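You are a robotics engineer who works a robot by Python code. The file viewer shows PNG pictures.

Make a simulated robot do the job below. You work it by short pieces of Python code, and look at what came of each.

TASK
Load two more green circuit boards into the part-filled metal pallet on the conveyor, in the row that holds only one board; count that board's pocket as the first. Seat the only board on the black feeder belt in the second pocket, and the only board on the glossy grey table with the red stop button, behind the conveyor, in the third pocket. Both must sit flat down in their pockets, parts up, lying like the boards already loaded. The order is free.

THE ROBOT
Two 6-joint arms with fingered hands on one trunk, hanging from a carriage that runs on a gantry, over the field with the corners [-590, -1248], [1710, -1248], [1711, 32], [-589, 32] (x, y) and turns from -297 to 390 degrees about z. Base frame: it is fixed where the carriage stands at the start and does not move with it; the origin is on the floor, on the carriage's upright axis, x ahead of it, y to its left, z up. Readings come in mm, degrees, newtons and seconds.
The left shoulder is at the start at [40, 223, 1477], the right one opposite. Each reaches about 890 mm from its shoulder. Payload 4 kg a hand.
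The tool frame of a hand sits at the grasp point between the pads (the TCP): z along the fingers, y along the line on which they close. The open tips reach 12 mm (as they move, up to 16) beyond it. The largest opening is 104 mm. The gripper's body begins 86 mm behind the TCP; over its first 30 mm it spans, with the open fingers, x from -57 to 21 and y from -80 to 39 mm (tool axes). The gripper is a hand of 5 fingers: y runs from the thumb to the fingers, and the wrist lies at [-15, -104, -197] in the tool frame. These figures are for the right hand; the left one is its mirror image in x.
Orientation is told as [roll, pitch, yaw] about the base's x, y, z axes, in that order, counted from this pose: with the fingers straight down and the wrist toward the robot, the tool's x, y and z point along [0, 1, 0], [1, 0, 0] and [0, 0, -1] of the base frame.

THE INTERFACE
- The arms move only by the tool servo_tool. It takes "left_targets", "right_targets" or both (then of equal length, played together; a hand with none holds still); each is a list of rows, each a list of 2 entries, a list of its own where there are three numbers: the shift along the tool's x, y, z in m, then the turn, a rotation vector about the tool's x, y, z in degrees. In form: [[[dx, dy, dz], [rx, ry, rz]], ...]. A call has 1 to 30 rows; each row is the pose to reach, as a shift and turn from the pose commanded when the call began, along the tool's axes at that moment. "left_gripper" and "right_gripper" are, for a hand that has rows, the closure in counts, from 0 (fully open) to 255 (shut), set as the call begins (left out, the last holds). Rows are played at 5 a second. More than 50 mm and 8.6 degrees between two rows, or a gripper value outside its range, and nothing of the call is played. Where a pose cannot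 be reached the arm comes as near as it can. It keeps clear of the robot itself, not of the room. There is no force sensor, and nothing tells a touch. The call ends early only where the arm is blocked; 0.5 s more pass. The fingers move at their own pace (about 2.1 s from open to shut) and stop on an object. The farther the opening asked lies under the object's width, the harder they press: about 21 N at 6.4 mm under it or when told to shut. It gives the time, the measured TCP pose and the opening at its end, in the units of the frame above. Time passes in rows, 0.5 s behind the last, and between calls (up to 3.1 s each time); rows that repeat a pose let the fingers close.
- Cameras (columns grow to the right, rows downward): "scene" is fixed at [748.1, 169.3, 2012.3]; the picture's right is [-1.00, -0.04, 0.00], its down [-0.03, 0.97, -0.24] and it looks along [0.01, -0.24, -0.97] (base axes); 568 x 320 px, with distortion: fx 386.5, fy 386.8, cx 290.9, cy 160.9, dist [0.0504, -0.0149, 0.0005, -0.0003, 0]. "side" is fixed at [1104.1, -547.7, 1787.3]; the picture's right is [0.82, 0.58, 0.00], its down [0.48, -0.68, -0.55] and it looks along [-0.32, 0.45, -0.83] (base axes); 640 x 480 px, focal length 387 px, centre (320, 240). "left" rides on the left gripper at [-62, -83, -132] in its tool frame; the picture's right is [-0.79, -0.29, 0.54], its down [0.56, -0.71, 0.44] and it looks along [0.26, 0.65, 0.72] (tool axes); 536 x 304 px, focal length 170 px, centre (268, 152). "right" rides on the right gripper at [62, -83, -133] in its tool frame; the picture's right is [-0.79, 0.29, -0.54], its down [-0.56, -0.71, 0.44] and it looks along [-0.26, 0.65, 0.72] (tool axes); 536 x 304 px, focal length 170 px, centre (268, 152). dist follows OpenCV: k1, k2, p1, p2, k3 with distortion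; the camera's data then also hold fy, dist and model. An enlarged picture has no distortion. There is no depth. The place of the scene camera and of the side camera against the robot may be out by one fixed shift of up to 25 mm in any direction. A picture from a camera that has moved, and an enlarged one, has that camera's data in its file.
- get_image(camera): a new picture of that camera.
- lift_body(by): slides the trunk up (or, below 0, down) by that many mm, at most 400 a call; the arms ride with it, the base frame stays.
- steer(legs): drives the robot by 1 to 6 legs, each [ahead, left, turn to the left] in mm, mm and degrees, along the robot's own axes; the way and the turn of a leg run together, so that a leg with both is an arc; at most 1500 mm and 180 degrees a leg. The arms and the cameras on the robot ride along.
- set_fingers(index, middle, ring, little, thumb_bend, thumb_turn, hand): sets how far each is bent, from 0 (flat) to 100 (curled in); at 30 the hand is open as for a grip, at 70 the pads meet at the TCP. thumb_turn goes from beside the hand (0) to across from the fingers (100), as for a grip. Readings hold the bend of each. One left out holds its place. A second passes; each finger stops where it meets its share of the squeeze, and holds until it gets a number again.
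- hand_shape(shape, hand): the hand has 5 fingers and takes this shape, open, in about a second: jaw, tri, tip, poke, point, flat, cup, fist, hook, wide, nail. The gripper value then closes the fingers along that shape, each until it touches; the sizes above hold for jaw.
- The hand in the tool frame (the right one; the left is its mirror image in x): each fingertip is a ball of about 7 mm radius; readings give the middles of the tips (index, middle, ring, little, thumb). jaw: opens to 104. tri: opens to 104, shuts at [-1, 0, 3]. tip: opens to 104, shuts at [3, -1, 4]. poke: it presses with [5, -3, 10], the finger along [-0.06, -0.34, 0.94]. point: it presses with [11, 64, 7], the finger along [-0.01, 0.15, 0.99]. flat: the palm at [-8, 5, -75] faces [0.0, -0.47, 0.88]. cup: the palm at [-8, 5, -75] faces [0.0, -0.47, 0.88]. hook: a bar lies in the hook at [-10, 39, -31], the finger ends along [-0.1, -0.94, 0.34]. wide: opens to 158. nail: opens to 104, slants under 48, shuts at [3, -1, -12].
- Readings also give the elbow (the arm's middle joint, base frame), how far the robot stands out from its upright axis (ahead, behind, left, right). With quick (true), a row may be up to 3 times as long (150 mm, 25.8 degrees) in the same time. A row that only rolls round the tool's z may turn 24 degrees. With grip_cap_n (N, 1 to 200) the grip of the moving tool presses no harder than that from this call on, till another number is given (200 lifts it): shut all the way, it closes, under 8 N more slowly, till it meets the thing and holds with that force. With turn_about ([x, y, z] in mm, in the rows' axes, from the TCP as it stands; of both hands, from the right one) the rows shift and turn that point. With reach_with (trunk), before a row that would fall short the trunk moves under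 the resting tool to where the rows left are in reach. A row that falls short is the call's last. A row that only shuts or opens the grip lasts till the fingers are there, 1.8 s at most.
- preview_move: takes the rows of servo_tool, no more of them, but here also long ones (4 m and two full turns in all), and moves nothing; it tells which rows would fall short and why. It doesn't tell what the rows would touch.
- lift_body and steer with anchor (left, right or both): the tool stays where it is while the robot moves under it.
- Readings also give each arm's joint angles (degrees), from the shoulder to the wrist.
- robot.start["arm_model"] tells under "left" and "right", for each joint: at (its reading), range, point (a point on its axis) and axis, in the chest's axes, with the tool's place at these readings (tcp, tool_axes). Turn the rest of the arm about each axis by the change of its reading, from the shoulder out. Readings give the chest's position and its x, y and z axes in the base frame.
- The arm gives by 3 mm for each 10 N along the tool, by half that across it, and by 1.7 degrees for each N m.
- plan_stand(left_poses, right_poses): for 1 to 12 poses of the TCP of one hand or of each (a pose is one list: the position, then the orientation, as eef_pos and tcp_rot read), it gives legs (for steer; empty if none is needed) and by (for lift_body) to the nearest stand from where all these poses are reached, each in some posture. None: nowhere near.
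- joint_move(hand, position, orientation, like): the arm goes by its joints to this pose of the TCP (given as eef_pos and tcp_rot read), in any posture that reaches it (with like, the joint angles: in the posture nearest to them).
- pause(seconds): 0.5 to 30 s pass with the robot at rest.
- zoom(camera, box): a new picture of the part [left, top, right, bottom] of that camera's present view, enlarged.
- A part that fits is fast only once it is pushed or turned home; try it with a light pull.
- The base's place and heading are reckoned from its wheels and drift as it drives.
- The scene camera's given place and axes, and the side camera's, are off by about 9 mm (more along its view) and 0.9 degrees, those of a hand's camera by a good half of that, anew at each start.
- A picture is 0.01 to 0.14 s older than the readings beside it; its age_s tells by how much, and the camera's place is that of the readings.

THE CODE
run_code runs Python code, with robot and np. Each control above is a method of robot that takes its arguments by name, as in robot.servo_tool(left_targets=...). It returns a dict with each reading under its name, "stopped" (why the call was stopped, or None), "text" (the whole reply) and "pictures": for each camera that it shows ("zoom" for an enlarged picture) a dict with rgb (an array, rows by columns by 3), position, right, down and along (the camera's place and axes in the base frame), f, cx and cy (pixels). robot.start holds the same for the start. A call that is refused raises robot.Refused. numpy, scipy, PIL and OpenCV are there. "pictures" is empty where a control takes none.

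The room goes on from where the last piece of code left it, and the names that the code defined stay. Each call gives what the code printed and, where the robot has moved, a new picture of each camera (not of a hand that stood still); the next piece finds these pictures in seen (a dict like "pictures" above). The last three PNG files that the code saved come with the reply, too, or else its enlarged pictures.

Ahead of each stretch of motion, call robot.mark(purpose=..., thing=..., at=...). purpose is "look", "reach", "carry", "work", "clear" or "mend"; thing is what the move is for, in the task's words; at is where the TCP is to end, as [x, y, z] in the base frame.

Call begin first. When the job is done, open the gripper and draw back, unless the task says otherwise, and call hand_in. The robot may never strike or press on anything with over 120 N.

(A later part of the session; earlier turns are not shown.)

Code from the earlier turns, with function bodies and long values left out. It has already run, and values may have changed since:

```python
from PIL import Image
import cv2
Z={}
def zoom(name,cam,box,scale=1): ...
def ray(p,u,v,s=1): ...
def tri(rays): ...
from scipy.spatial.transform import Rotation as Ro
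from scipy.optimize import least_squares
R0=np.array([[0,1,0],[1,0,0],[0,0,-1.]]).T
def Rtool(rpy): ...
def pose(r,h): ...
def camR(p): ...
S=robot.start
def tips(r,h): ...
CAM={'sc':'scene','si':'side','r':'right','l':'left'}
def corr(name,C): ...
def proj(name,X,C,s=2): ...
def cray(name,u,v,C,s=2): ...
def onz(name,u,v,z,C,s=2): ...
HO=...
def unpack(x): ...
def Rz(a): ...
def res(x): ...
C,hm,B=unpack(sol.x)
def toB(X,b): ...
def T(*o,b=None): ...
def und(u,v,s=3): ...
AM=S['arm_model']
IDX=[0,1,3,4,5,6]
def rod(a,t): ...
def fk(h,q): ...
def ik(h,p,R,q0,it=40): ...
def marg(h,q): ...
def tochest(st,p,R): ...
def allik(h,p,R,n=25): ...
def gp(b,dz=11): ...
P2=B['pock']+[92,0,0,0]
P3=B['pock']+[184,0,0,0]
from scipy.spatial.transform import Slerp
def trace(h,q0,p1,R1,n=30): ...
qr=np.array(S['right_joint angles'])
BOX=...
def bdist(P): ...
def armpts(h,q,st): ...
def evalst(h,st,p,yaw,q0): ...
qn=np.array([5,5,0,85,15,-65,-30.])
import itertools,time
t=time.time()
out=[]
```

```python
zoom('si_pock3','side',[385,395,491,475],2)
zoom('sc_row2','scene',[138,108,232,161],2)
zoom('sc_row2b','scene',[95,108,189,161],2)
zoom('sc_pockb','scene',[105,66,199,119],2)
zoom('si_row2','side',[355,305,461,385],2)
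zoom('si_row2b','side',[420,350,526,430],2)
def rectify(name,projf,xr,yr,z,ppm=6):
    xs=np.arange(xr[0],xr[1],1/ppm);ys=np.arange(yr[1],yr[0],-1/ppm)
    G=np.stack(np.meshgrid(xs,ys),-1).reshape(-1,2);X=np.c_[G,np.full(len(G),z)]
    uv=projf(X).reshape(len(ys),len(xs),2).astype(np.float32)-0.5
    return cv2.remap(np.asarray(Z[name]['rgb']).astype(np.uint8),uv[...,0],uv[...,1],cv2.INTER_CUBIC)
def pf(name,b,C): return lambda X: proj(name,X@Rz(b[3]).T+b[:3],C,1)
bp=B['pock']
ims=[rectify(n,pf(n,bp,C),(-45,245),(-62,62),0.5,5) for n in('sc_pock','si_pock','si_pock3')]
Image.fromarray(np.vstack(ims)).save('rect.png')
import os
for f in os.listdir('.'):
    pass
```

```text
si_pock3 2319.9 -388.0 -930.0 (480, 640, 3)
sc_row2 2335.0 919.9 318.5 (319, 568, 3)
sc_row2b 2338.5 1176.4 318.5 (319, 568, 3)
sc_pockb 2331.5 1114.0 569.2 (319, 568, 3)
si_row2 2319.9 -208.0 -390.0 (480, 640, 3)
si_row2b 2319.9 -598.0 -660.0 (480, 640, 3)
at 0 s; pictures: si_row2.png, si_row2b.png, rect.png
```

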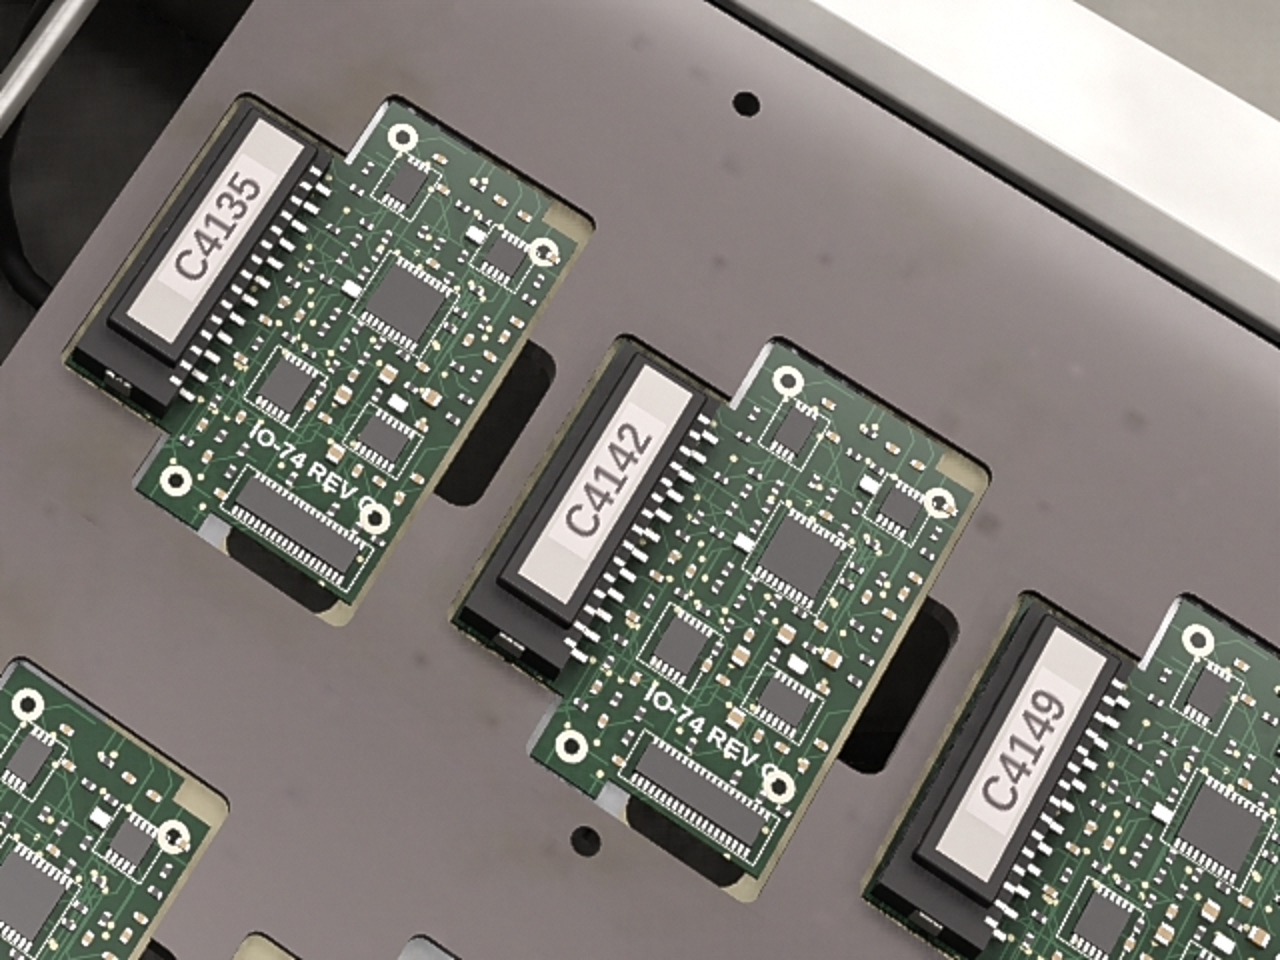

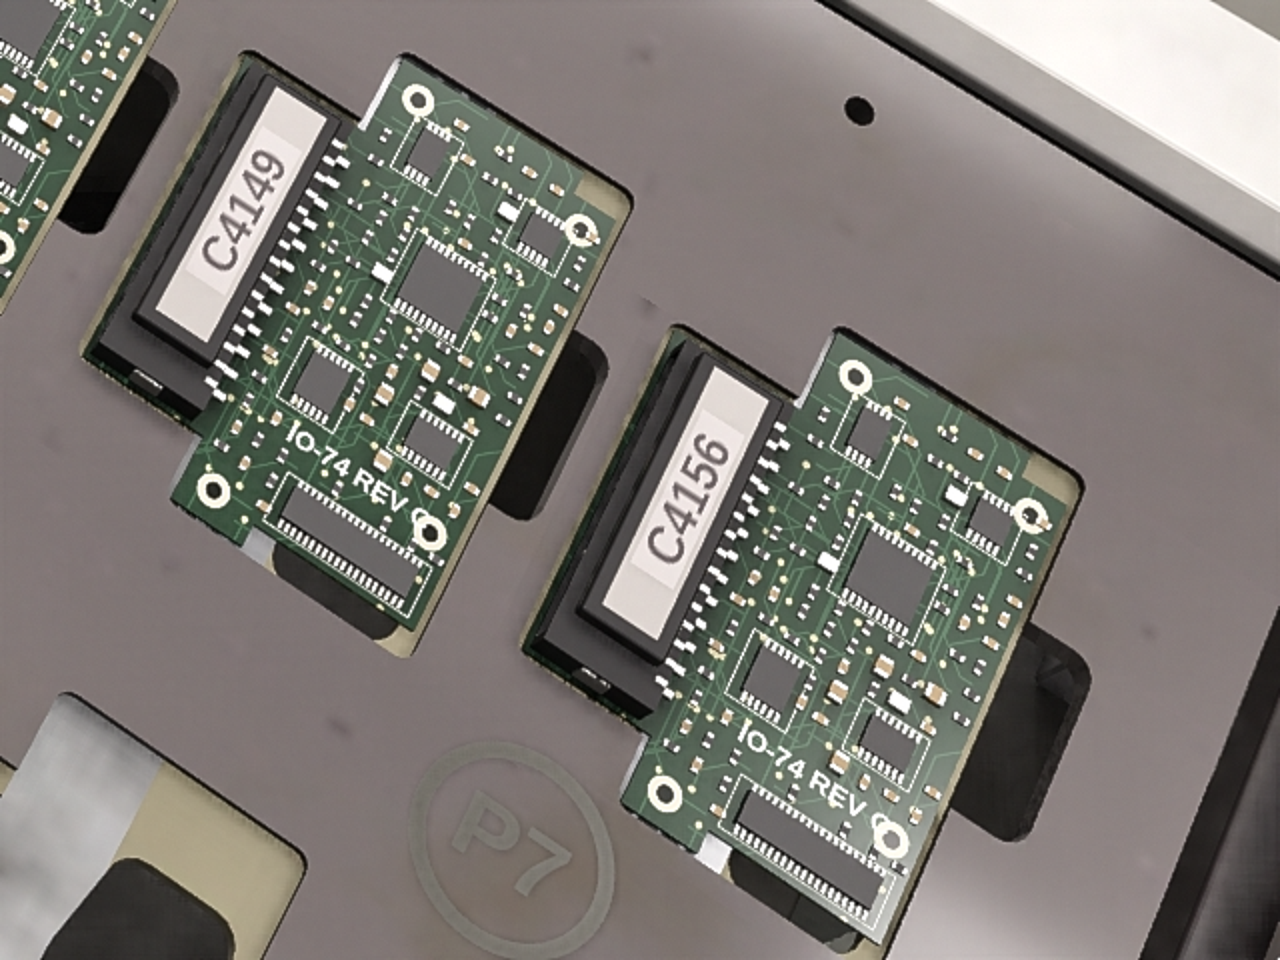

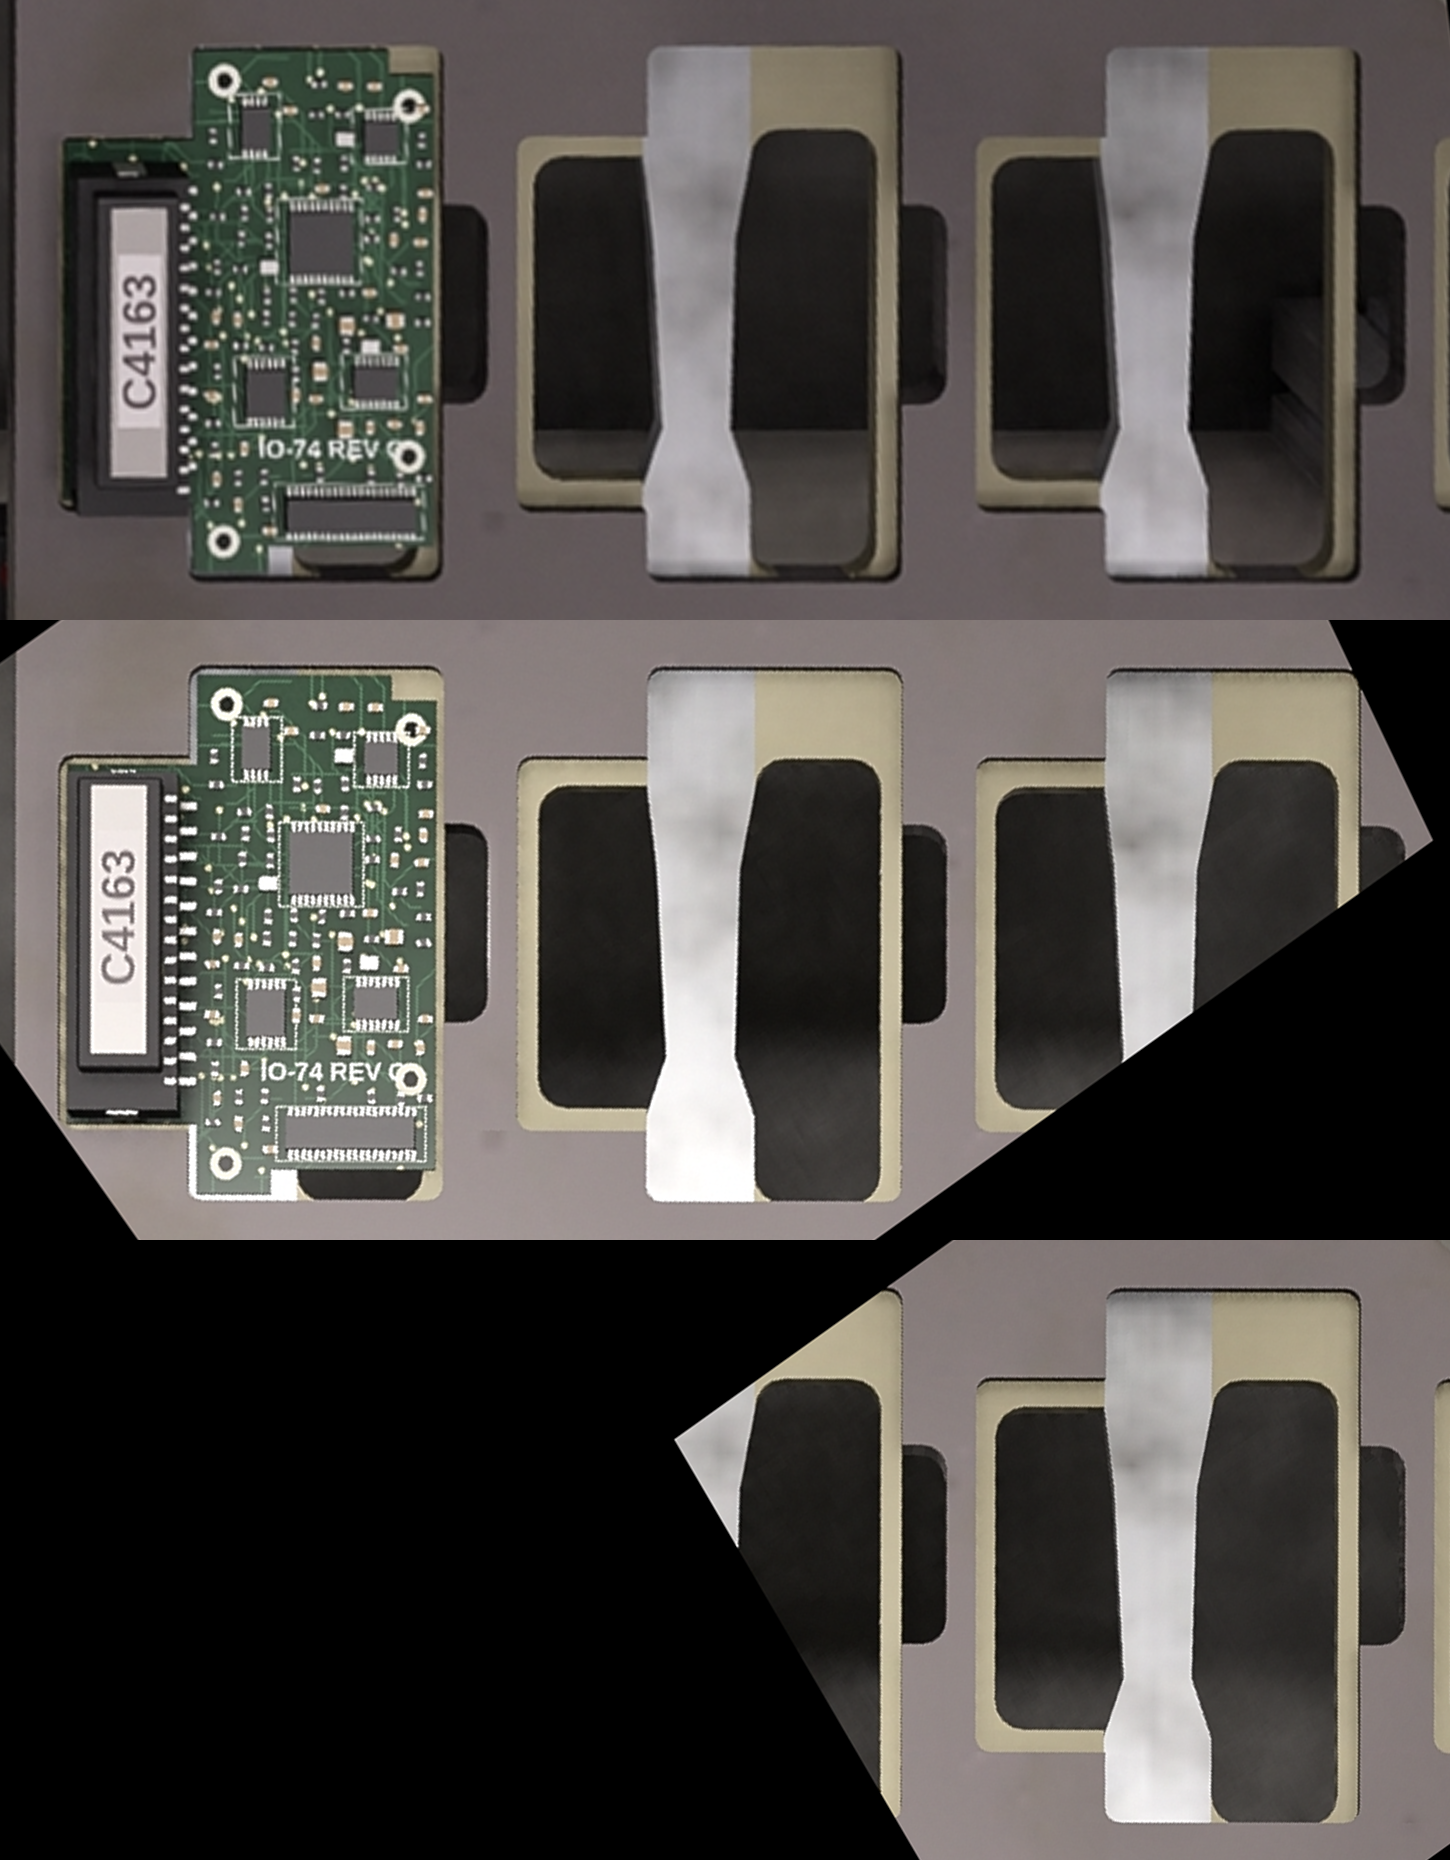

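```python
def leg_to(r,x,y,hd):
    x0_,y0_,h0=r['robot x, y, heading'];d=Rz(-h0)[:2,:2]@[x-x0_,y-y0_];th=np.radians(hd-h0)
    if abs(th)>1e-3:
        V=np.array([[np.sin(th),-(1-np.cos(th))],[1-np.cos(th),np.sin(th)]])/th;d=np.linalg.solve(V,d)
    return [float(d[0]),float(d[1]),float(hd-h0)]
def show(r,h=None):
    print('stopped',r['stopped'],'clock',r['clock'],'base',r['robot x, y, heading'],'chest',r['chest position'])
    for hh in([h] if h else['left','right']):
        print(hh,r[hh+'_eef_pos'],r[hh+'_tcp_rot'],'w',r[hh+'_width'],'q',r[hh+'_joint angles'],'elbow',r[hh+'_elbow'])
        print('  tips',r[hh+'_fingertips'],r[hh+'_bend'])
g=gp(B['belt'])
robot.mark(purpose='reach',thing='board on the black feeder belt',at=[float(v) for v in g])
leg=leg_to(S,94,-326,60);print(leg)
r=robot.steer(legs=[leg]);show(r);print(r['text'][:300])
```

```text
[-84.63700306296283, -344.9324947828082, 60.1]
stopped None clock 3.1 base [93.2, -324.2, 59.3] chest [94.4, -328.8, 1476.6]
left [33.3, 399.4, 1142.8] [0.0, 0.0, 59.2] w 103.7 q [26.0, 25.7, 0.0, 93.4, 25.4, -82.1, 1.5] elbow [-121.9, 36.0, 1212.0]
  tips [[-10.9, 58.7, 3.1], [10.3, 59.3, 4.1], [30.7, 59.3, -0.3], [54.1, 55.2, -18.0], [-0.1, -59.1, 2.6]] [30.0, 30.0, 30.0, 30.0, 30.0, 98.0]
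right [615.6, -25.5, 1284.5] [0.0, 0.0, 59.3] w 103.4 q [-32.6, 144.9, 0.0, 125.0, 33.4, -21.3, 115.1] elbow [567.9, -355.4, 1699.6]
  tips [[11.1, 57.9, 3.5], [-9.9, 58.7, 3.7], [-31.3, 58.9, 0.3], [-55.2, 55.1, -18.0], [-0.3, -59.0, 2.1]] [30.0, 30.0, 30.0, 30.0, 30.0, 98.0]
clock: 3.1
left_eef_pos: [33.3, 399.4, 1142.8]
left_tcp_rot: [0.0, 0.0, 59.2]
left_width: 103.7
left_shape: jaw
left_bend: [30.0, 30.0, 30.0, 30.0, 30.0, 98.0]
left_fingertips: [[-10.9, 58.7, 3.1], [10.3, 59.3, 4.1], [30.7, 59.3, -0.3], [54.1, 55.2, -18.0], [-0.1, -59.1, 2.6]]
left_joint angles: [26
at 3 s; pictures: scene, right, left, side
```

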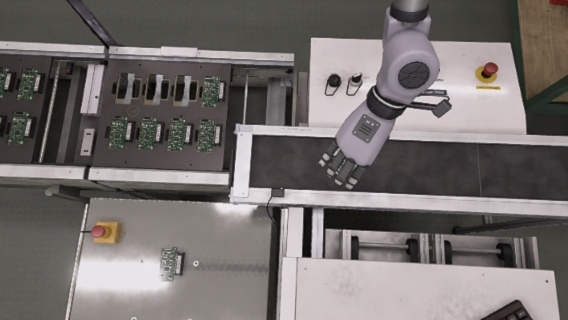

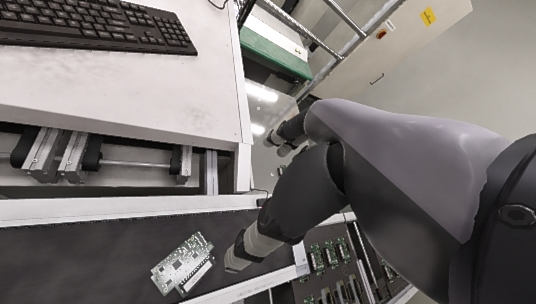

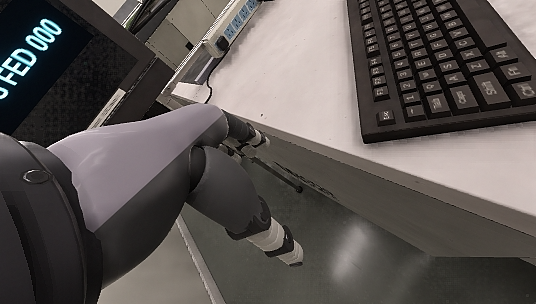

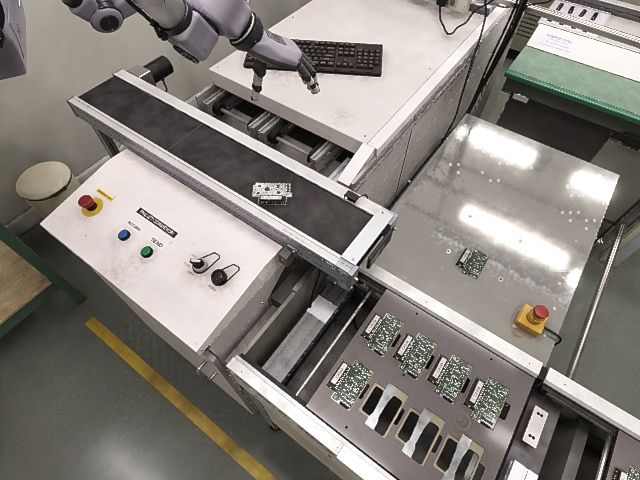

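```python
for uv in[(50,144),(0,160),(52,10)]:
    o,d=cray('si_full',*uv,C)
    print([ (o+d*(x-o[0])/d[0]).round() for x in(100,175,250)])
gi=robot.get_image(camera='right');print(gi.keys());print(gi['text'])
print(seen['right']['position'],gi['pictures']['right']['position'])
zoom('r_belt1','right',[125,225,250,300],2)
zoom('r_pal1','right',[290,225,400,300],2)
zoom('si_rh1','side',[235,30,341,110],2)
print(Z['r_belt1']['position'],Z['r_belt1']['along'])
```

```text
[array([ 100., -297., 1276.]), array([ 175., -317., 1314.]), array([ 250., -337., 1351.])]
[array([ 100., -349., 1284.]), array([ 175., -365., 1321.]), array([ 250., -381., 1359.])]
[array([ 100., -219., 1387.]), array([ 175., -245., 1416.]), array([ 250., -270., 1446.])]
dict_keys(['stopped', 'text', 'taken', 'pictures'])
taken
[ 521.1  -64.6 1415.5] [ 521.1  -64.6 1415.5]
r_belt1 690.7 594.3 -295.9 (304, 536, 3)
r_pal1 690.7 -44.1 -295.9 (304, 536, 3)
si_rh1 2319.9 512.0 1260.0 (480, 640, 3)
[ 521.1  -64.6 1415.5] [ 0.55  0.42 -0.72]
at 3 s; pictures: r_belt1.png, r_pal1.png, si_rh1.png
```

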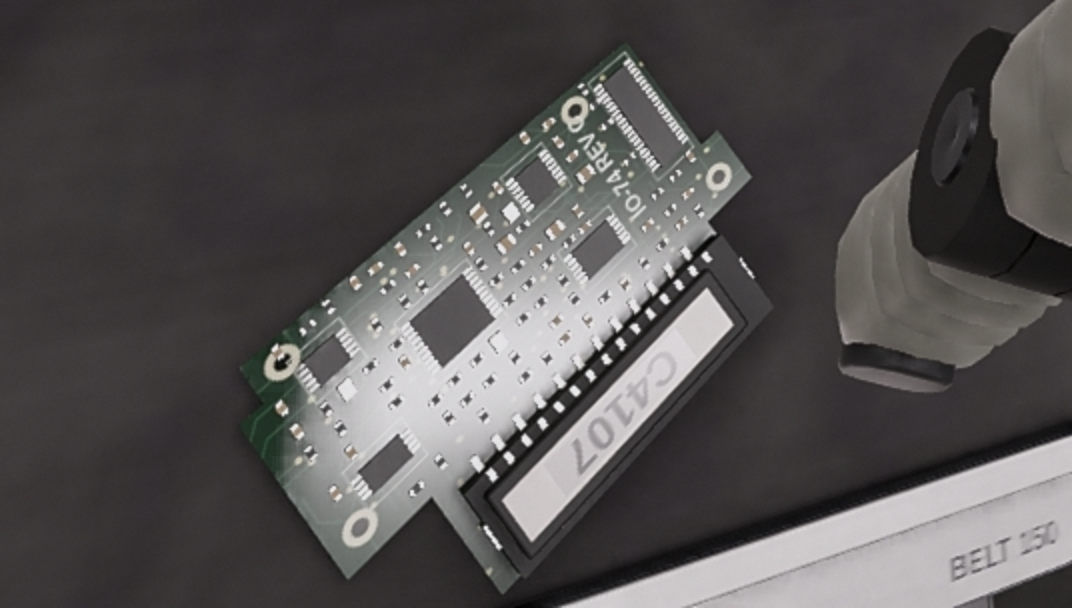

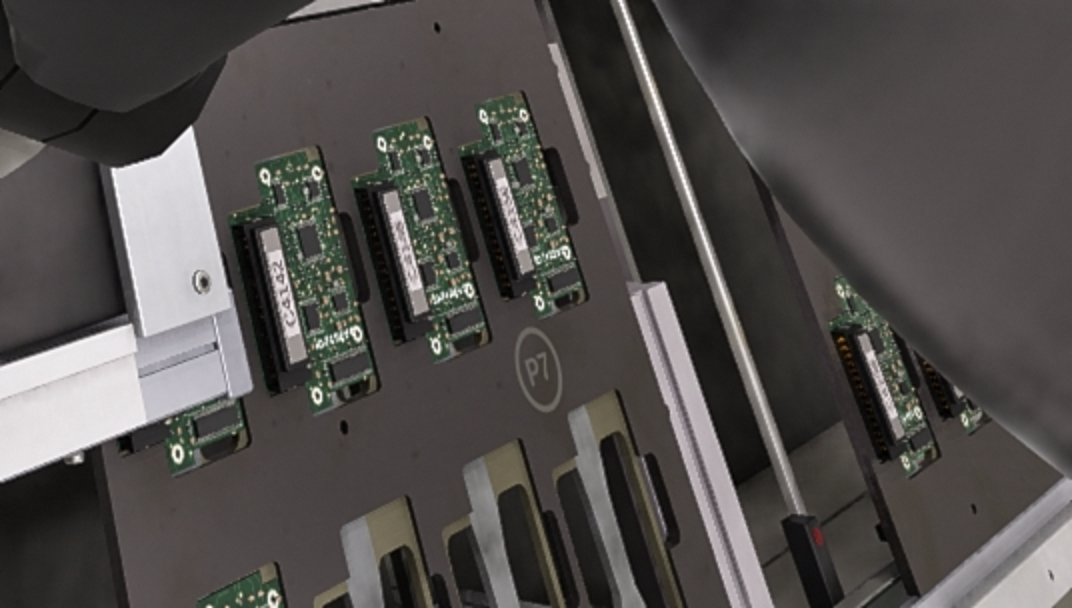

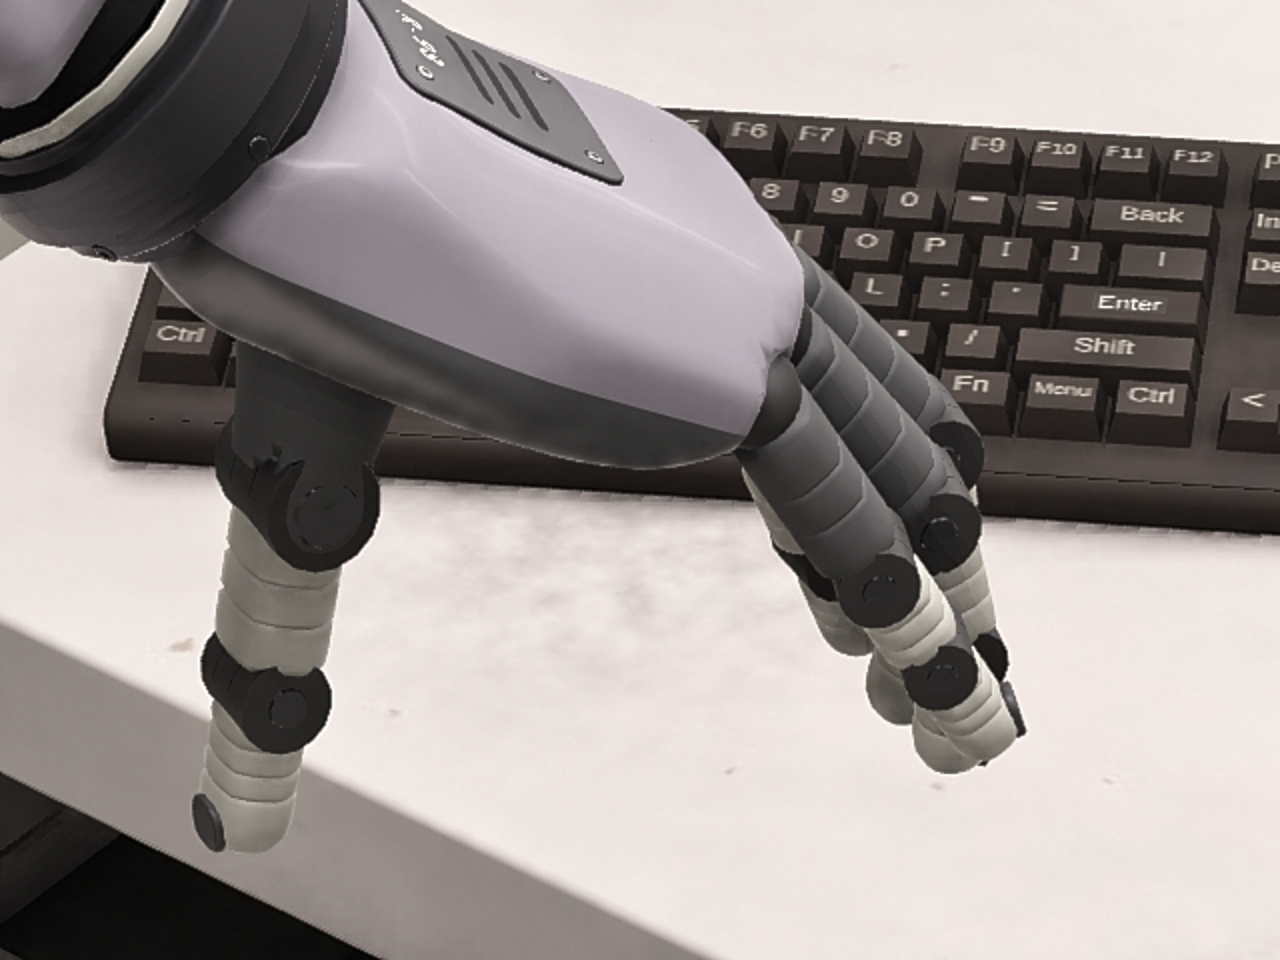

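```python
rA=r
def stand(r): 
    c=r['chest position'];return (c[0],c[1],r['robot x, y, heading'][2],c[2])
p=gp(B['belt'])+[0,0,100]
print(evalst('right',stand(r),p,125,qn))
qq=evalst('right',stand(r),p,125,qn)[0]
r=robot.hand_shape(shape='tri',hand='right');show(r,'right')
r=robot.joint_move(hand='right',position=[float(v) for v in p],orientation=[0,0,125],like=[float(v) for v in qq]);show(r)
```

```text
(array([ 10.78,  40.83,   0.  , 111.15,  73.41, -90.57, -43.75]), np.float64(24.425653698384494), (np.float64(236.46524026475868), 'console'))
stopped None clock 4.0 base [93.4, -324.4, 59.3] chest [94.7, -329.1, 1476.6]
right [615.8, -25.7, 1284.6] [0.0, 0.0, 59.3] w 103.6 q [-32.6, 144.9, 0.0, 125.0, 33.3, -21.4, 115.2] elbow [567.9, -355.4, 1699.6]
  tips [[11.1, 57.9, 3.5], [-9.9, 58.7, 3.7], [-25.4, -6.5, -52.0], [-41.7, -10.3, -56.4], [-0.3, -59.0, 2.1]] [30.0, 30.0, 93.0, 93.0, 30.0, 98.0]
stopped None clock 8.3 base [93.4, -324.4, 59.3] chest [95.2, -328.5, 1474.4]
left [33.6, 398.9, 1142.5] [0.0, 0.0, 59.2] w 103.7 q [26.2, 25.7, 0.0, 93.5, 25.4, -82.3, 1.5] elbow [-118.9, 36.9, 1212.0]
  tips [[-10.9, 58.7, 3.1], [10.3, 59.3, 4.1], [30.7, 59.3, -0.3], [54.1, 55.2, -18.0], [-0.1, -59.1, 2.6]] [30.0, 30.0, 30.0, 30.0, 30.0, 98.0]
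right [621.6, -111.3, 1120.8] [-0.2, 0.1, 125.0] w 103.6 q [10.9, 40.6, 0.0, 111.5, 73.1, -90.8, -43.7] elbow [539.5, -454.4, 1223.8]
  tips [[11.1, 57.9, 3.5], [-9.9, 58.7, 3.7], [-25.7, -6.9, -55.2], [-42.2, -10.5, -61.7], [0.8, -59.8, 2.2]] [30.0, 30.0, 95.0, 96.0, 30.0, 98.0]
at 8 s; pictures: scene, right, side
```

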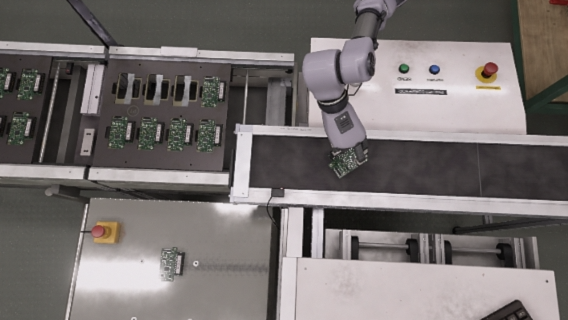

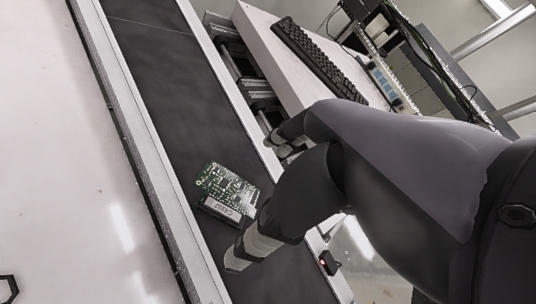

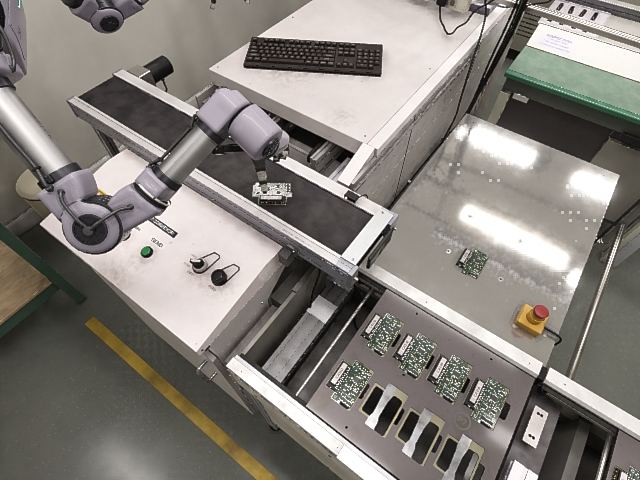

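```python
rA2=r
zoom('r_belt2','right',[180,155,290,235],2)
zoom('sc_rh2','scene',[301,110,395,185],2)
zoom('si_rh2','side',[220,133,326,213],2)
```

```text
r_belt2 647.5 393.4 -11.4 (304, 536, 3)
sc_rh2 1647.2 41.5 216.5 (319, 568, 3)
si_rh2 2319.9 602.0 642.0 (480, 640, 3)
at 8 s; pictures: r_belt2.png, sc_rh2.png, si_rh2.png
```

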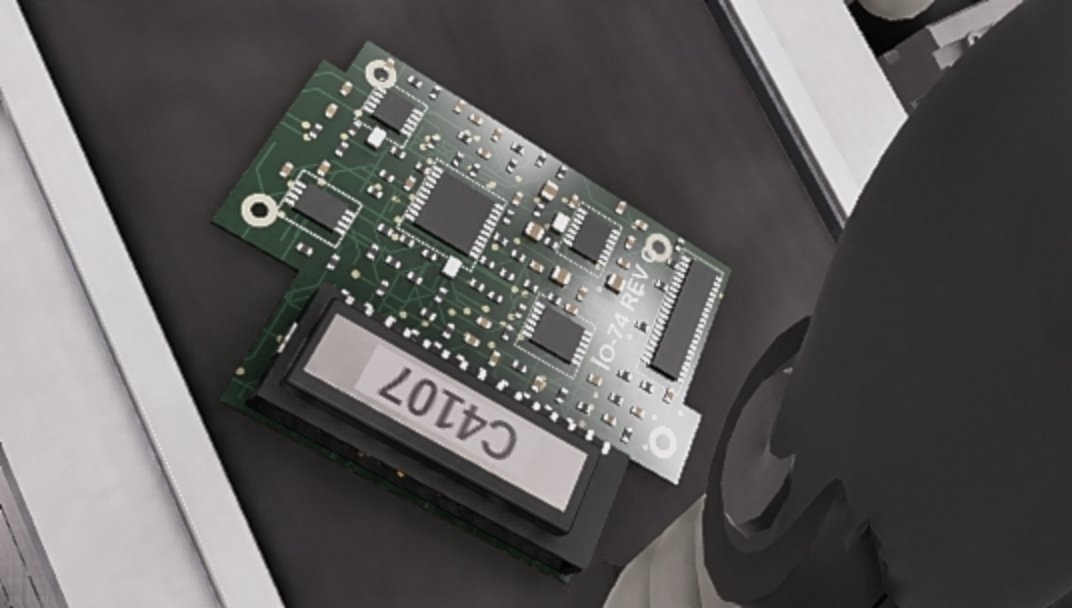

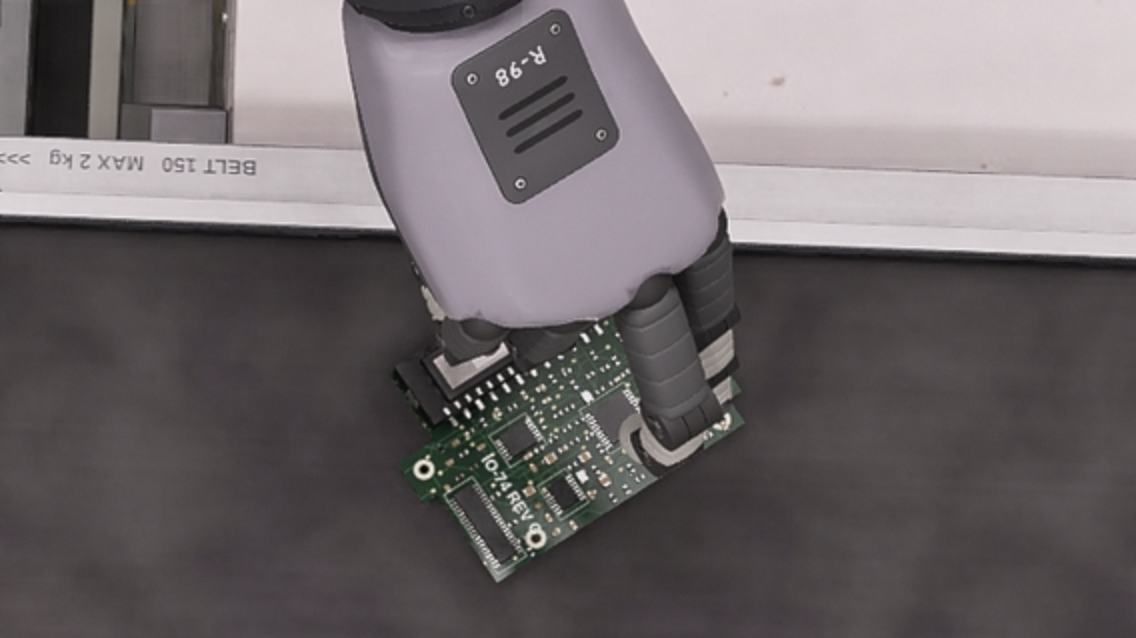

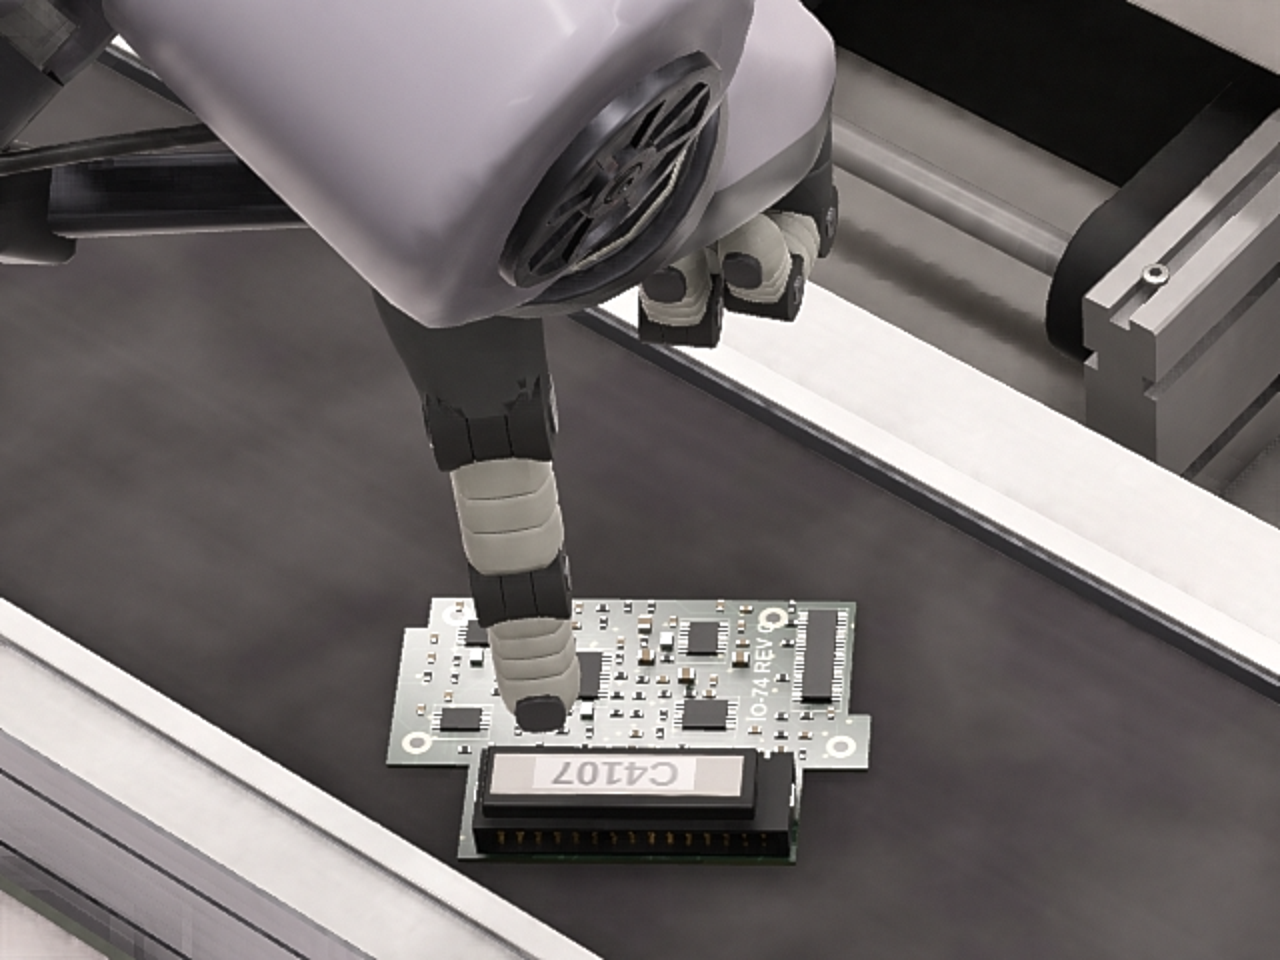

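```python
from scipy import ndimage as ndi
# ---- general bundle adjustment ----
PAR={};PRI={}
def addp(k,v,sig=None,mu=None):
    if k not in PAR:
        PAR[k]=np.array(v,float)
        if sig is not None: PRI[k]=(np.array(v if mu is None else mu,float),np.array(sig,float))
addp('scene',C['scene'],[6]*3+[.55]*3,np.zeros(6));addp('side',C['side'],[6]*3+[.55]*3,np.zeros(6));addp('shift',C['shift'],[12]*3,np.zeros(3))
addp('right',C['right'],[3]*3+[.3]*3,np.zeros(6));addp('left',C['left'],[3]*3+[.3]*3,np.zeros(6))
addp('hm',[36.94,40.48,-46.57,36.95,-29.64])
for k in B: addp(k,B[k])
for i,k in enumerate(['b35','b42','b49','b56']): addp(k,B['pock']+[91.7*i,150,0,0])
addp('screws',[-30,-20,-140, 0,-20,-140, 0,10,-110, -30,10,-110],[200]*12)
RD={}   # readings: key -> (reply, stand)
def addr(key,r,st):
    RD[key]=(r,st)
    if st!='0': addp('st'+st,[0,0,0],[12,12,.7])
def hmodel(P): h=P['hm'];return np.array([[0,45.5,0],[h[0],h[1],0],[0,h[2],0],[h[3],h[4],0]])
def rv(v): return Ro.from_rotvec(v,degrees=True).as_matrix()
def stT(P,key):
    r,st=RD[key]
    if st=='0': return np.eye(3),np.zeros(3)
    d=P['st'+st];c=np.r_[STC[st],0];R=Rz(d[2]);return R,c-R@c+[d[0],d[1],0]
STC={}
def toolT(P,key,h):
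    p,R=pose(RD[key][0],h);n=P.get('n'+key+h,np.zeros(6));Rs,ts=stT(P,key)
    return Rs@(p+n[:3])+ts,Rs@rv(n[3:])@R
VW={}  # view -> reading key
MOUNT={}
for h in('left','right'):
    p,R=pose(S,h);pc=S['pictures'][h];MOUNT[h]=(R.T@(pc['position']-p),R.T@camR(pc))
def camT(P,name):
    p=Z[name];c=CAM[name.split('_')[0]];d=P[c]
    if c in('scene','side'): return np.array(p['position'])+d[:3]+P['shift'],camR(p)@rv(d[3:])
    key=VW[name];p0,R0_=pose(RD[key][0],c)
    mo,mR=R0_.T@(np.array(p['position'])-p0),R0_.T@camR(p)
    t,R=toolT(P,key,c);return t+R@(mo+mR@d[:3]),R@mR@rv(d[3:])
def pj(P,name,X,s=2,cT=None):
    o,R=cT if cT is not None else camT(P,name);p=Z[name];q=(np.atleast_2d(X)-o)@R
    return np.c_[p['f']*q[:,0]/q[:,2]+p['cx'],p['f']*q[:,1]/q[:,2]+p['cy']]*s
def objT(P,ob,key=None):
    b=P[ob]
    if len(b)==4: return b[:3],Rz(b[3])
    h='right' if ob.startswith('hr') else 'left'
    t,R=toolT(P,key,h);return t+R@b[:3],R@RBT@rv(b[3:])
RBT=R0.T  # board axes in the tool frame when square
OB=[]  # (view, kind, spec, uv, sigma)
def usekey(key,h): addp('n'+key+h,np.zeros(6),[.35]*3+[.1]*3)
def addv(name,key):
    VW[name]=key;c=CAM[name.split('_')[0]]
    if c in('left','right'):usekey(key,c)
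def pts_of(P,name,kind,spec):
    if kind=='hole':
        t,R=objT(P,spec[0],VW.get(name));return hmodel(P)[spec[1]]@R.T+t
    if kind=='bpt':
        t,R=objT(P,spec[0],VW.get(name));return np.array(spec[1],float)@R.T+t
    if kind=='tip':
        t,R=toolT(P,VW[name],spec[0]);return np.array(RD[VW[name]][0][spec[0]+'_fingertips'])[spec[1]]@R.T+t
    if kind=='screw':
        t,R=toolT(P,VW[name],spec[0]);s=P['screws'].reshape(4,3)[spec[1]]*([-1,1,1] if spec[0]=='left' else 1);return s@R.T+t
    if kind=='pt': return np.array([P[k] for k in spec])
def resid(P,detail=False):
    r=[];cc={}
    for name,kind,spec,uv,sg in OB:
        if name not in cc: cc[name]=camT(P,name)
        e=pj(P,name,pts_of(P,name,kind,spec),cT=cc[name])-uv
        if detail: print(name,kind,spec[0],np.round(e.ravel(),1))
        r.append(e.ravel()/sg)
    for k,(mu,sg) in PRI.items(): r.append((P[k]-mu)/sg)
    for fn in EXTRA: r.append(np.atleast_1d(fn(P)))
    return np.concatenate(r)
EXTRA=[]
def solve(keys=None):
    keys=list(PAR) if keys is None else keys;sz=[len(PAR[k]) for k in keys];of=np.r_[0,np.cumsum(sz)]
    def mk(x):
        P=dict(PAR)
        for i,k in enumerate(keys):P[k]=x[of[i]:of[i+1]]
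        return P
    s=least_squares(lambda x:resid(mk(x)),np.concatenate([PAR[k] for k in keys]),loss='soft_l1',f_scale=2.5,x_scale='jac',max_nfev=25,ftol=1e-6)
    PAR.update(mk(s.x));cov=np.linalg.pinv(s.jac.T@s.jac)
    global SD,COV;COV=(keys,of,cov);sd=np.sqrt(np.diag(cov));SD={k:sd[of[i]:of[i+1]] for i,k in enumerate(keys)};print('cost',round(s.cost,1),'n',len(s.fun),len(s.x))
def ringfit(name,t,R,X,win=2.5,shiftpx=(0,0)):
    # X: hole in board frame; returns refined uv (2x px) and score
    ppm=10;n=int((4.2+win)*ppm);g=np.arange(-n,n+1)/ppm;G=np.stack(np.meshgrid(g,g),-1).reshape(-1,2)
    W=(np.c_[G,np.zeros(len(G))]+X)@R.T+t;uv=(pj(PAR,name,W,1)+np.array(shiftpx)/2).reshape(2*n+1,2*n+1,2).astype(np.float32)-0.5
    H,Wd=Z[name]['rgb'].shape[:2];c=uv[n,n]
    if not(5<c[0]<Wd-5 and 5<c[1]<H-5):return None,0
    im=cv2.remap(np.asarray(Z[name]['rgb'],np.float32)[...,0],uv[...,0],uv[...,1],cv2.INTER_CUBIC,borderMode=cv2.BORDER_REPLICATE)
    m=42;g2=np.arange(-m,m+1)/ppm;rr=np.hypot(*np.meshgrid(g2,g2));tp=ndi.gaussian_filter(((rr>1.4)&(rr<3.1)).astype(np.float32),2)
    sc=cv2.matchTemplate(im,tp,cv2.TM_CCOEFF_NORMED);j,i=np.unravel_index(sc.argmax(),sc.shape)
    if not(0<i<sc.shape[1]-1 and 0<j<sc.shape[0]-1):return None,0
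    di=.5*(sc[j,i-1]-sc[j,i+1])/(sc[j,i-1]-2*sc[j,i]+sc[j,i+1]);dj=.5*(sc[j-1,i]-sc[j+1,i])/(sc[j-1,i]-2*sc[j,i]+sc[j+1,i])
    off=np.array([i+di-(n-m),j+dj-(n-m),0])/ppm
    return pj(PAR,name,(X+off)@R.T+t)[0]+shiftpx,sc.max()
def addholes(name,ob,guess=None,which=range(4),win=2.5,thr=0.6,sg=0.7):
    t,R=objT(PAR,ob,VW.get(name));hm_=hmodel(PAR);I=[];U=[];ss=[]
    for n_,i in enumerate(which):
        sh=(0,0) if guess is None else np.array(guess[n_])-pj(PAR,name,hm_[i]@R.T+t)[0]
        uv,s=ringfit(name,t,R,hm_[i],win,sh);ss.append(round(float(s),2))
        if s>thr:I.append(i);U.append(uv)
    if I: OB.append((name,'hole',(ob,I),np.array(U),sg))
    print(name,ob,ss)
addr('S',S,'0');addr('A1',rA,'A');addr('A2',rA2,'A');STC['A']=np.array([93.4,-324.4])
for n in['r_belt','r_pock','l_tab','si_rh','sc_rh','si_lh']:addv(n,'S')
for n in['r_belt1','r_pal1','si_rh1']:addv(n,'A1')
for n in['r_belt2','sc_rh2','si_rh2']:addv(n,'A2')
for k,o in HO.items():
    for n,uv in o.items(): addholes(n,k,uv)
addholes('si_row2','b35',[(402,137),(543,252),(175,481),(375,518)]);addholes('si_row2','b42',[(787,380),(938,503),(571,746),(778,786)])
addholes('si_row2b','b49',[(417,100),(580,230),(213,491),(430,533)]);addholes('si_row2b','b56',[(855,376),(1029,515),(664,793),(891,838)])
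addholes('r_belt1','belt',[(360,527),(281,361),(718,176),(574,110)]);addholes('r_belt2','belt',[(259,210),(380,74),(662,442),(657,247)])
addholes('r_pal1','b42',[(265,176),(317,173),(317,396),(356,334)]);addholes('r_pal1','b49',[(382,144),(426,143),(436,344),(468,291)]);addholes('r_pal1','b56',[(483,116),(523,115),(539,302),(565,253)])
OB+=[('sc_rh','tip',('right',[0,4,1]),np.array([(183,467),(863,432),(175,365)]),8),('si_rh','tip',('right',[3,2,1,0]),np.array([(612,868),(790,887),(888,832),(982,745)]),7),
('si_lh','tip',('left',[4,0]),np.array([(411,572),(797,752)]),6),('si_rh1','tip',('right',[4]),np.array([(243,808)]),7),('si_rh2','tip',('right',[4]),np.array([(540,692)]),6),
('si_rh','screw',('right',[3,2]),np.array([(262,158),(396,76)]),1.5),('si_rh1','screw',('right',[0,2,3]),np.array([(425,72),(541,76),(595,156)]),1.5),
('sc_rh2','screw',('right',[0,1,2,3]),np.array([(472,78),(555,29),(601,134),(520,184)]),1.2),('si_lh','screw',('left',[1,2,3]),np.array([(616,27),(701,145),(753,102)]),1.5)]
t=time.time();solve();print(time.time()-t)
for n in('sc_row2','sc_row2b'):
    for k in('b35','b42','b49','b56'):addholes(n,k,win=4)
solve();resid(PAR,True)
for k in PAR:print(k,PAR[k],SD[k])
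```

```text
sc_belt belt [0.87, 0.87, 0.89, 0.81]
si_belt belt [0.86, 0.0, 0.83, 0.77]
r_belt belt [0.88, 0.83, 0.88, 0.8]
sc_tab tab [0.89, 0.54, 0.9, 0.77]
si_tab tab [0.89, 0.84, 0.88, 0.79]
l_tab tab [0.89, 0.82, 0.87, 0.8]
sc_pock pock [0.88, 0.86, 0.89, 0.84]
si_pock pock [0.86, 0.83, 0.87, 0.76]
r_pock pock [0.85, 0.85, 0.85, 0.8]
si_row2 b35 [0.86, 0.83, 0.86, 0.78]
si_row2 b42 [0.86, 0.84, 0.86, 0.78]
si_row2b b49 [0.85, 0.84, 0.86, 0.77]
si_row2b b56 [0.86, 0.84, 0.86, 0.76]
r_belt1 belt [0.83, 0.83, 0.87, 0.77]
r_belt2 belt [0.87, 0.82, 0.77, 0.78]
r_pal1 b42 [0.82, 0.81, 0.87, 0.76]
r_pal1 b49 [0.83, 0.82, 0.84, 0.79]
r_pal1 b56 [0.78, 0.79, 0.79, 0.79]
cost 15.5 n 252 99
9.06478214263916
sc_row2 b35 [0.9, 0.88, 0.89, 0.84]
sc_row2 b42 [0.91, 0.9, 0.89, 0.84]
sc_row2 b49 [0.91, 0.91, 0.9, 0.85]
sc_row2 b56 [0.0, 0.0, 0.0, 0.0]
sc_row2b b35 [0.0, 0.0, 0.0, 0.0]
sc_row2b b42 [0.9, 0.89, 0.89, 0.85]
sc_row2b b49 [0.91, 0.91, 0.89, 0.86]
sc_row2b b56 [0.9, 0.9, 0.89, 0.85]
cost 17.2 n 300 99
sc_belt hole belt [-0.1  0.1 -0.1  0.   0.1  0.1  0.  -0.2]
si_belt hole belt [ 0.2 -0.1 -0.  -0.   0.   0.1]
r_belt hole belt [ 0.2  0.3 -0.   0.1  0.  -0.1 -0.1 -0.2]
sc_tab hole tab [-0.1 -0.1 -0.   0.2 -0.1  0.1]
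si_tab hole tab [-0.2  0.  -0.   0.2  0.  -0.1 -0.1 -0.1]
l_tab hole tab [-0.  -0.1 -0.2  0.1  0.1 -0.2  0.   0.1]
sc_pock hole pock [ 0.  -0.1  0.   0.  -0.1  0.  -0.   0.1]
si_pock hole pock [-0.1  0.1 -0.   0.1 -0.1 -0.1  0.  -0.1]
r_pock hole pock [ 0.  -0.1 -0.1 -0.   0.1  0.1  0.1  0.1]
si_row2 hole b35 [-0.2 -0.   0.1  0.2 -0.1 -0.1 -0.  -0.1]
si_row2 hole b42 [-0.   0.   0.1  0.2 -0.  -0.   0.  -0.2]
si_row2b hole b49 [ 0.1  0.1 -0.   0.2 -0.  -0.2  0.1 -0. ]
si_row2b hole b56 [ 0.1  0.  -0.   0.1  0.1 -0.1  0.1 -0. ]
r_belt1 hole belt [-0.1  0.1  0.1 -0.   0.   0.   0.2 -0.1]
r_belt2 hole belt [ 0.2  0.  -0.   0.1 -0.3 -0.1 -0.1 -0.1]
r_pal1 hole b42 [ 0.  -0.2  0.1  0.1  0.   0.  -0.2 -0. ]
r_pal1 hole b49 [-0.  -0.1 -0.2  0.1  0.3  0.3 -0.1 -0.1]
r_pal1 hole b56 [-0.  -0.2 -0.   0.  -0.  -0.   0.1  0.2]
sc_rh tip right [ 2.1  2.  -0.8 -6.7  4.  -4.1]
si_rh tip right [  2.5  10.9  -6.   -4.4  -0.8 -10.4  -5.7   2.1]
si_lh tip left [0.6 2.2 3.8 1.7]
si_rh1 tip right [6.5 3.2]
si_rh2 tip right [-6.4  0.2]
si_rh screw right [0.1 0.2 0.  0.2]
si_rh1 screw right [-0.3 -0.1  0.  -0.   0.   0.1]
sc_rh2 screw right [ 0.   0.3  0.   0.   0.1  0.1  0.  -0.4]
si_lh screw left [-0.  -0.  -0.3 -0.3  0.3 -0.3]
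sc_row2 hole b35 [ 0.   0.3  0.   0.2 -0.1 -0.2 -0.1 -0.2]
sc_row2 hole b42 [-0.   0.3 -0.   0.4 -0.2 -0.  -0.2  0. ]
sc_row2 hole b49 [ 0.1  0.4  0.   0.3 -0.1 -0.  -0.1  0.1]
sc_row2b hole b42 [-0.1 -0.3  0.2 -0.   0.1 -0.2  0.2 -0.2]
sc_row2b hole b49 [ 0.  -0.2  0.2 -0.1  0.1 -0.2  0.  -0.2]
sc_row2b hole b56 [ 0.2  0.   0.1  0.1 -0.  -0.1  0.  -0.1]
scene [-1.94 -1.77  5.34 -0.97 -0.62 -0.09] [4.2  4.14 4.4  0.06 0.08 0.07]
side [-0.63 -0.59 -5.97  0.46 -0.04 -0.29] [4.21 4.12 4.4  0.07 0.07 0.07]
shift [-10.84  -9.92  -2.06] [4.21 4.18 4.57]
right [ 5.14 -0.24  3.22  0.19  0.27  0.14] [0.68 0.65 0.55 0.09 0.09 0.1 ]
left [-1.39 -2.03 -1.24  0.27 -0.12 -0.17] [2.44 2.49 2.24 0.2  0.19 0.18]
hm [ 36.9   40.52 -46.26  36.9  -29.27] [0.09 0.06 0.2  0.09 0.17]
belt [ 610.05  -95.26 1011.16  124.95] [0.52 0.51 0.88 0.09]
tab [1115.3   210.24  754.57   -0.15] [1.08 1.66 1.58 0.11]
pock [1008.95 -332.08  851.01   -0.16] [1.21 0.72 1.27 0.1 ]
b35 [1009.35 -184.53  851.19   -0.15] [1.08 0.86 1.25 0.1 ]
b42 [1100.91 -184.76  851.24   -0.17] [1.25 0.96 1.29 0.1 ]
b49 [1192.46 -185.03  851.34   -0.17] [1.44 1.06 1.34 0.1 ]
b56 [1284.02 -185.28  851.4    -0.17] [1.63 1.17 1.4  0.1 ]
screws [ -30.23  -23.   -132.22   -6.27  -22.36 -132.85   -6.45    2.31 -114.49  -30.57    1.99 -114.37] [0.58 0.5  0.76 0.51 0.54 0.75 0.43 0.47 0.66 0.44 0.47 0.66]
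stA [-0.29  0.8  -0.04] [0.86 1.34 0.12]
nSright [ 0.01  0.06  0.15 -0.04 -0.05 -0.01] [0.35 0.35 0.31 0.08 0.08 0.09]
nSleft [ 0.   -0.05 -0.06 -0.01 -0.02  0.  ] [0.35 0.35 0.34 0.1  0.1  0.1 ]
nA1right [ 0.07 -0.03  0.07 -0.03  0.02 -0.01] [0.32 0.32 0.28 0.07 0.07 0.08]
nA2right [-0.07  0.03 -0.15 -0.01  0.05  0.01] [0.32 0.32 0.33 0.08 0.09 0.08]
at 8 s; pictures: none, as the robot has not moved
```

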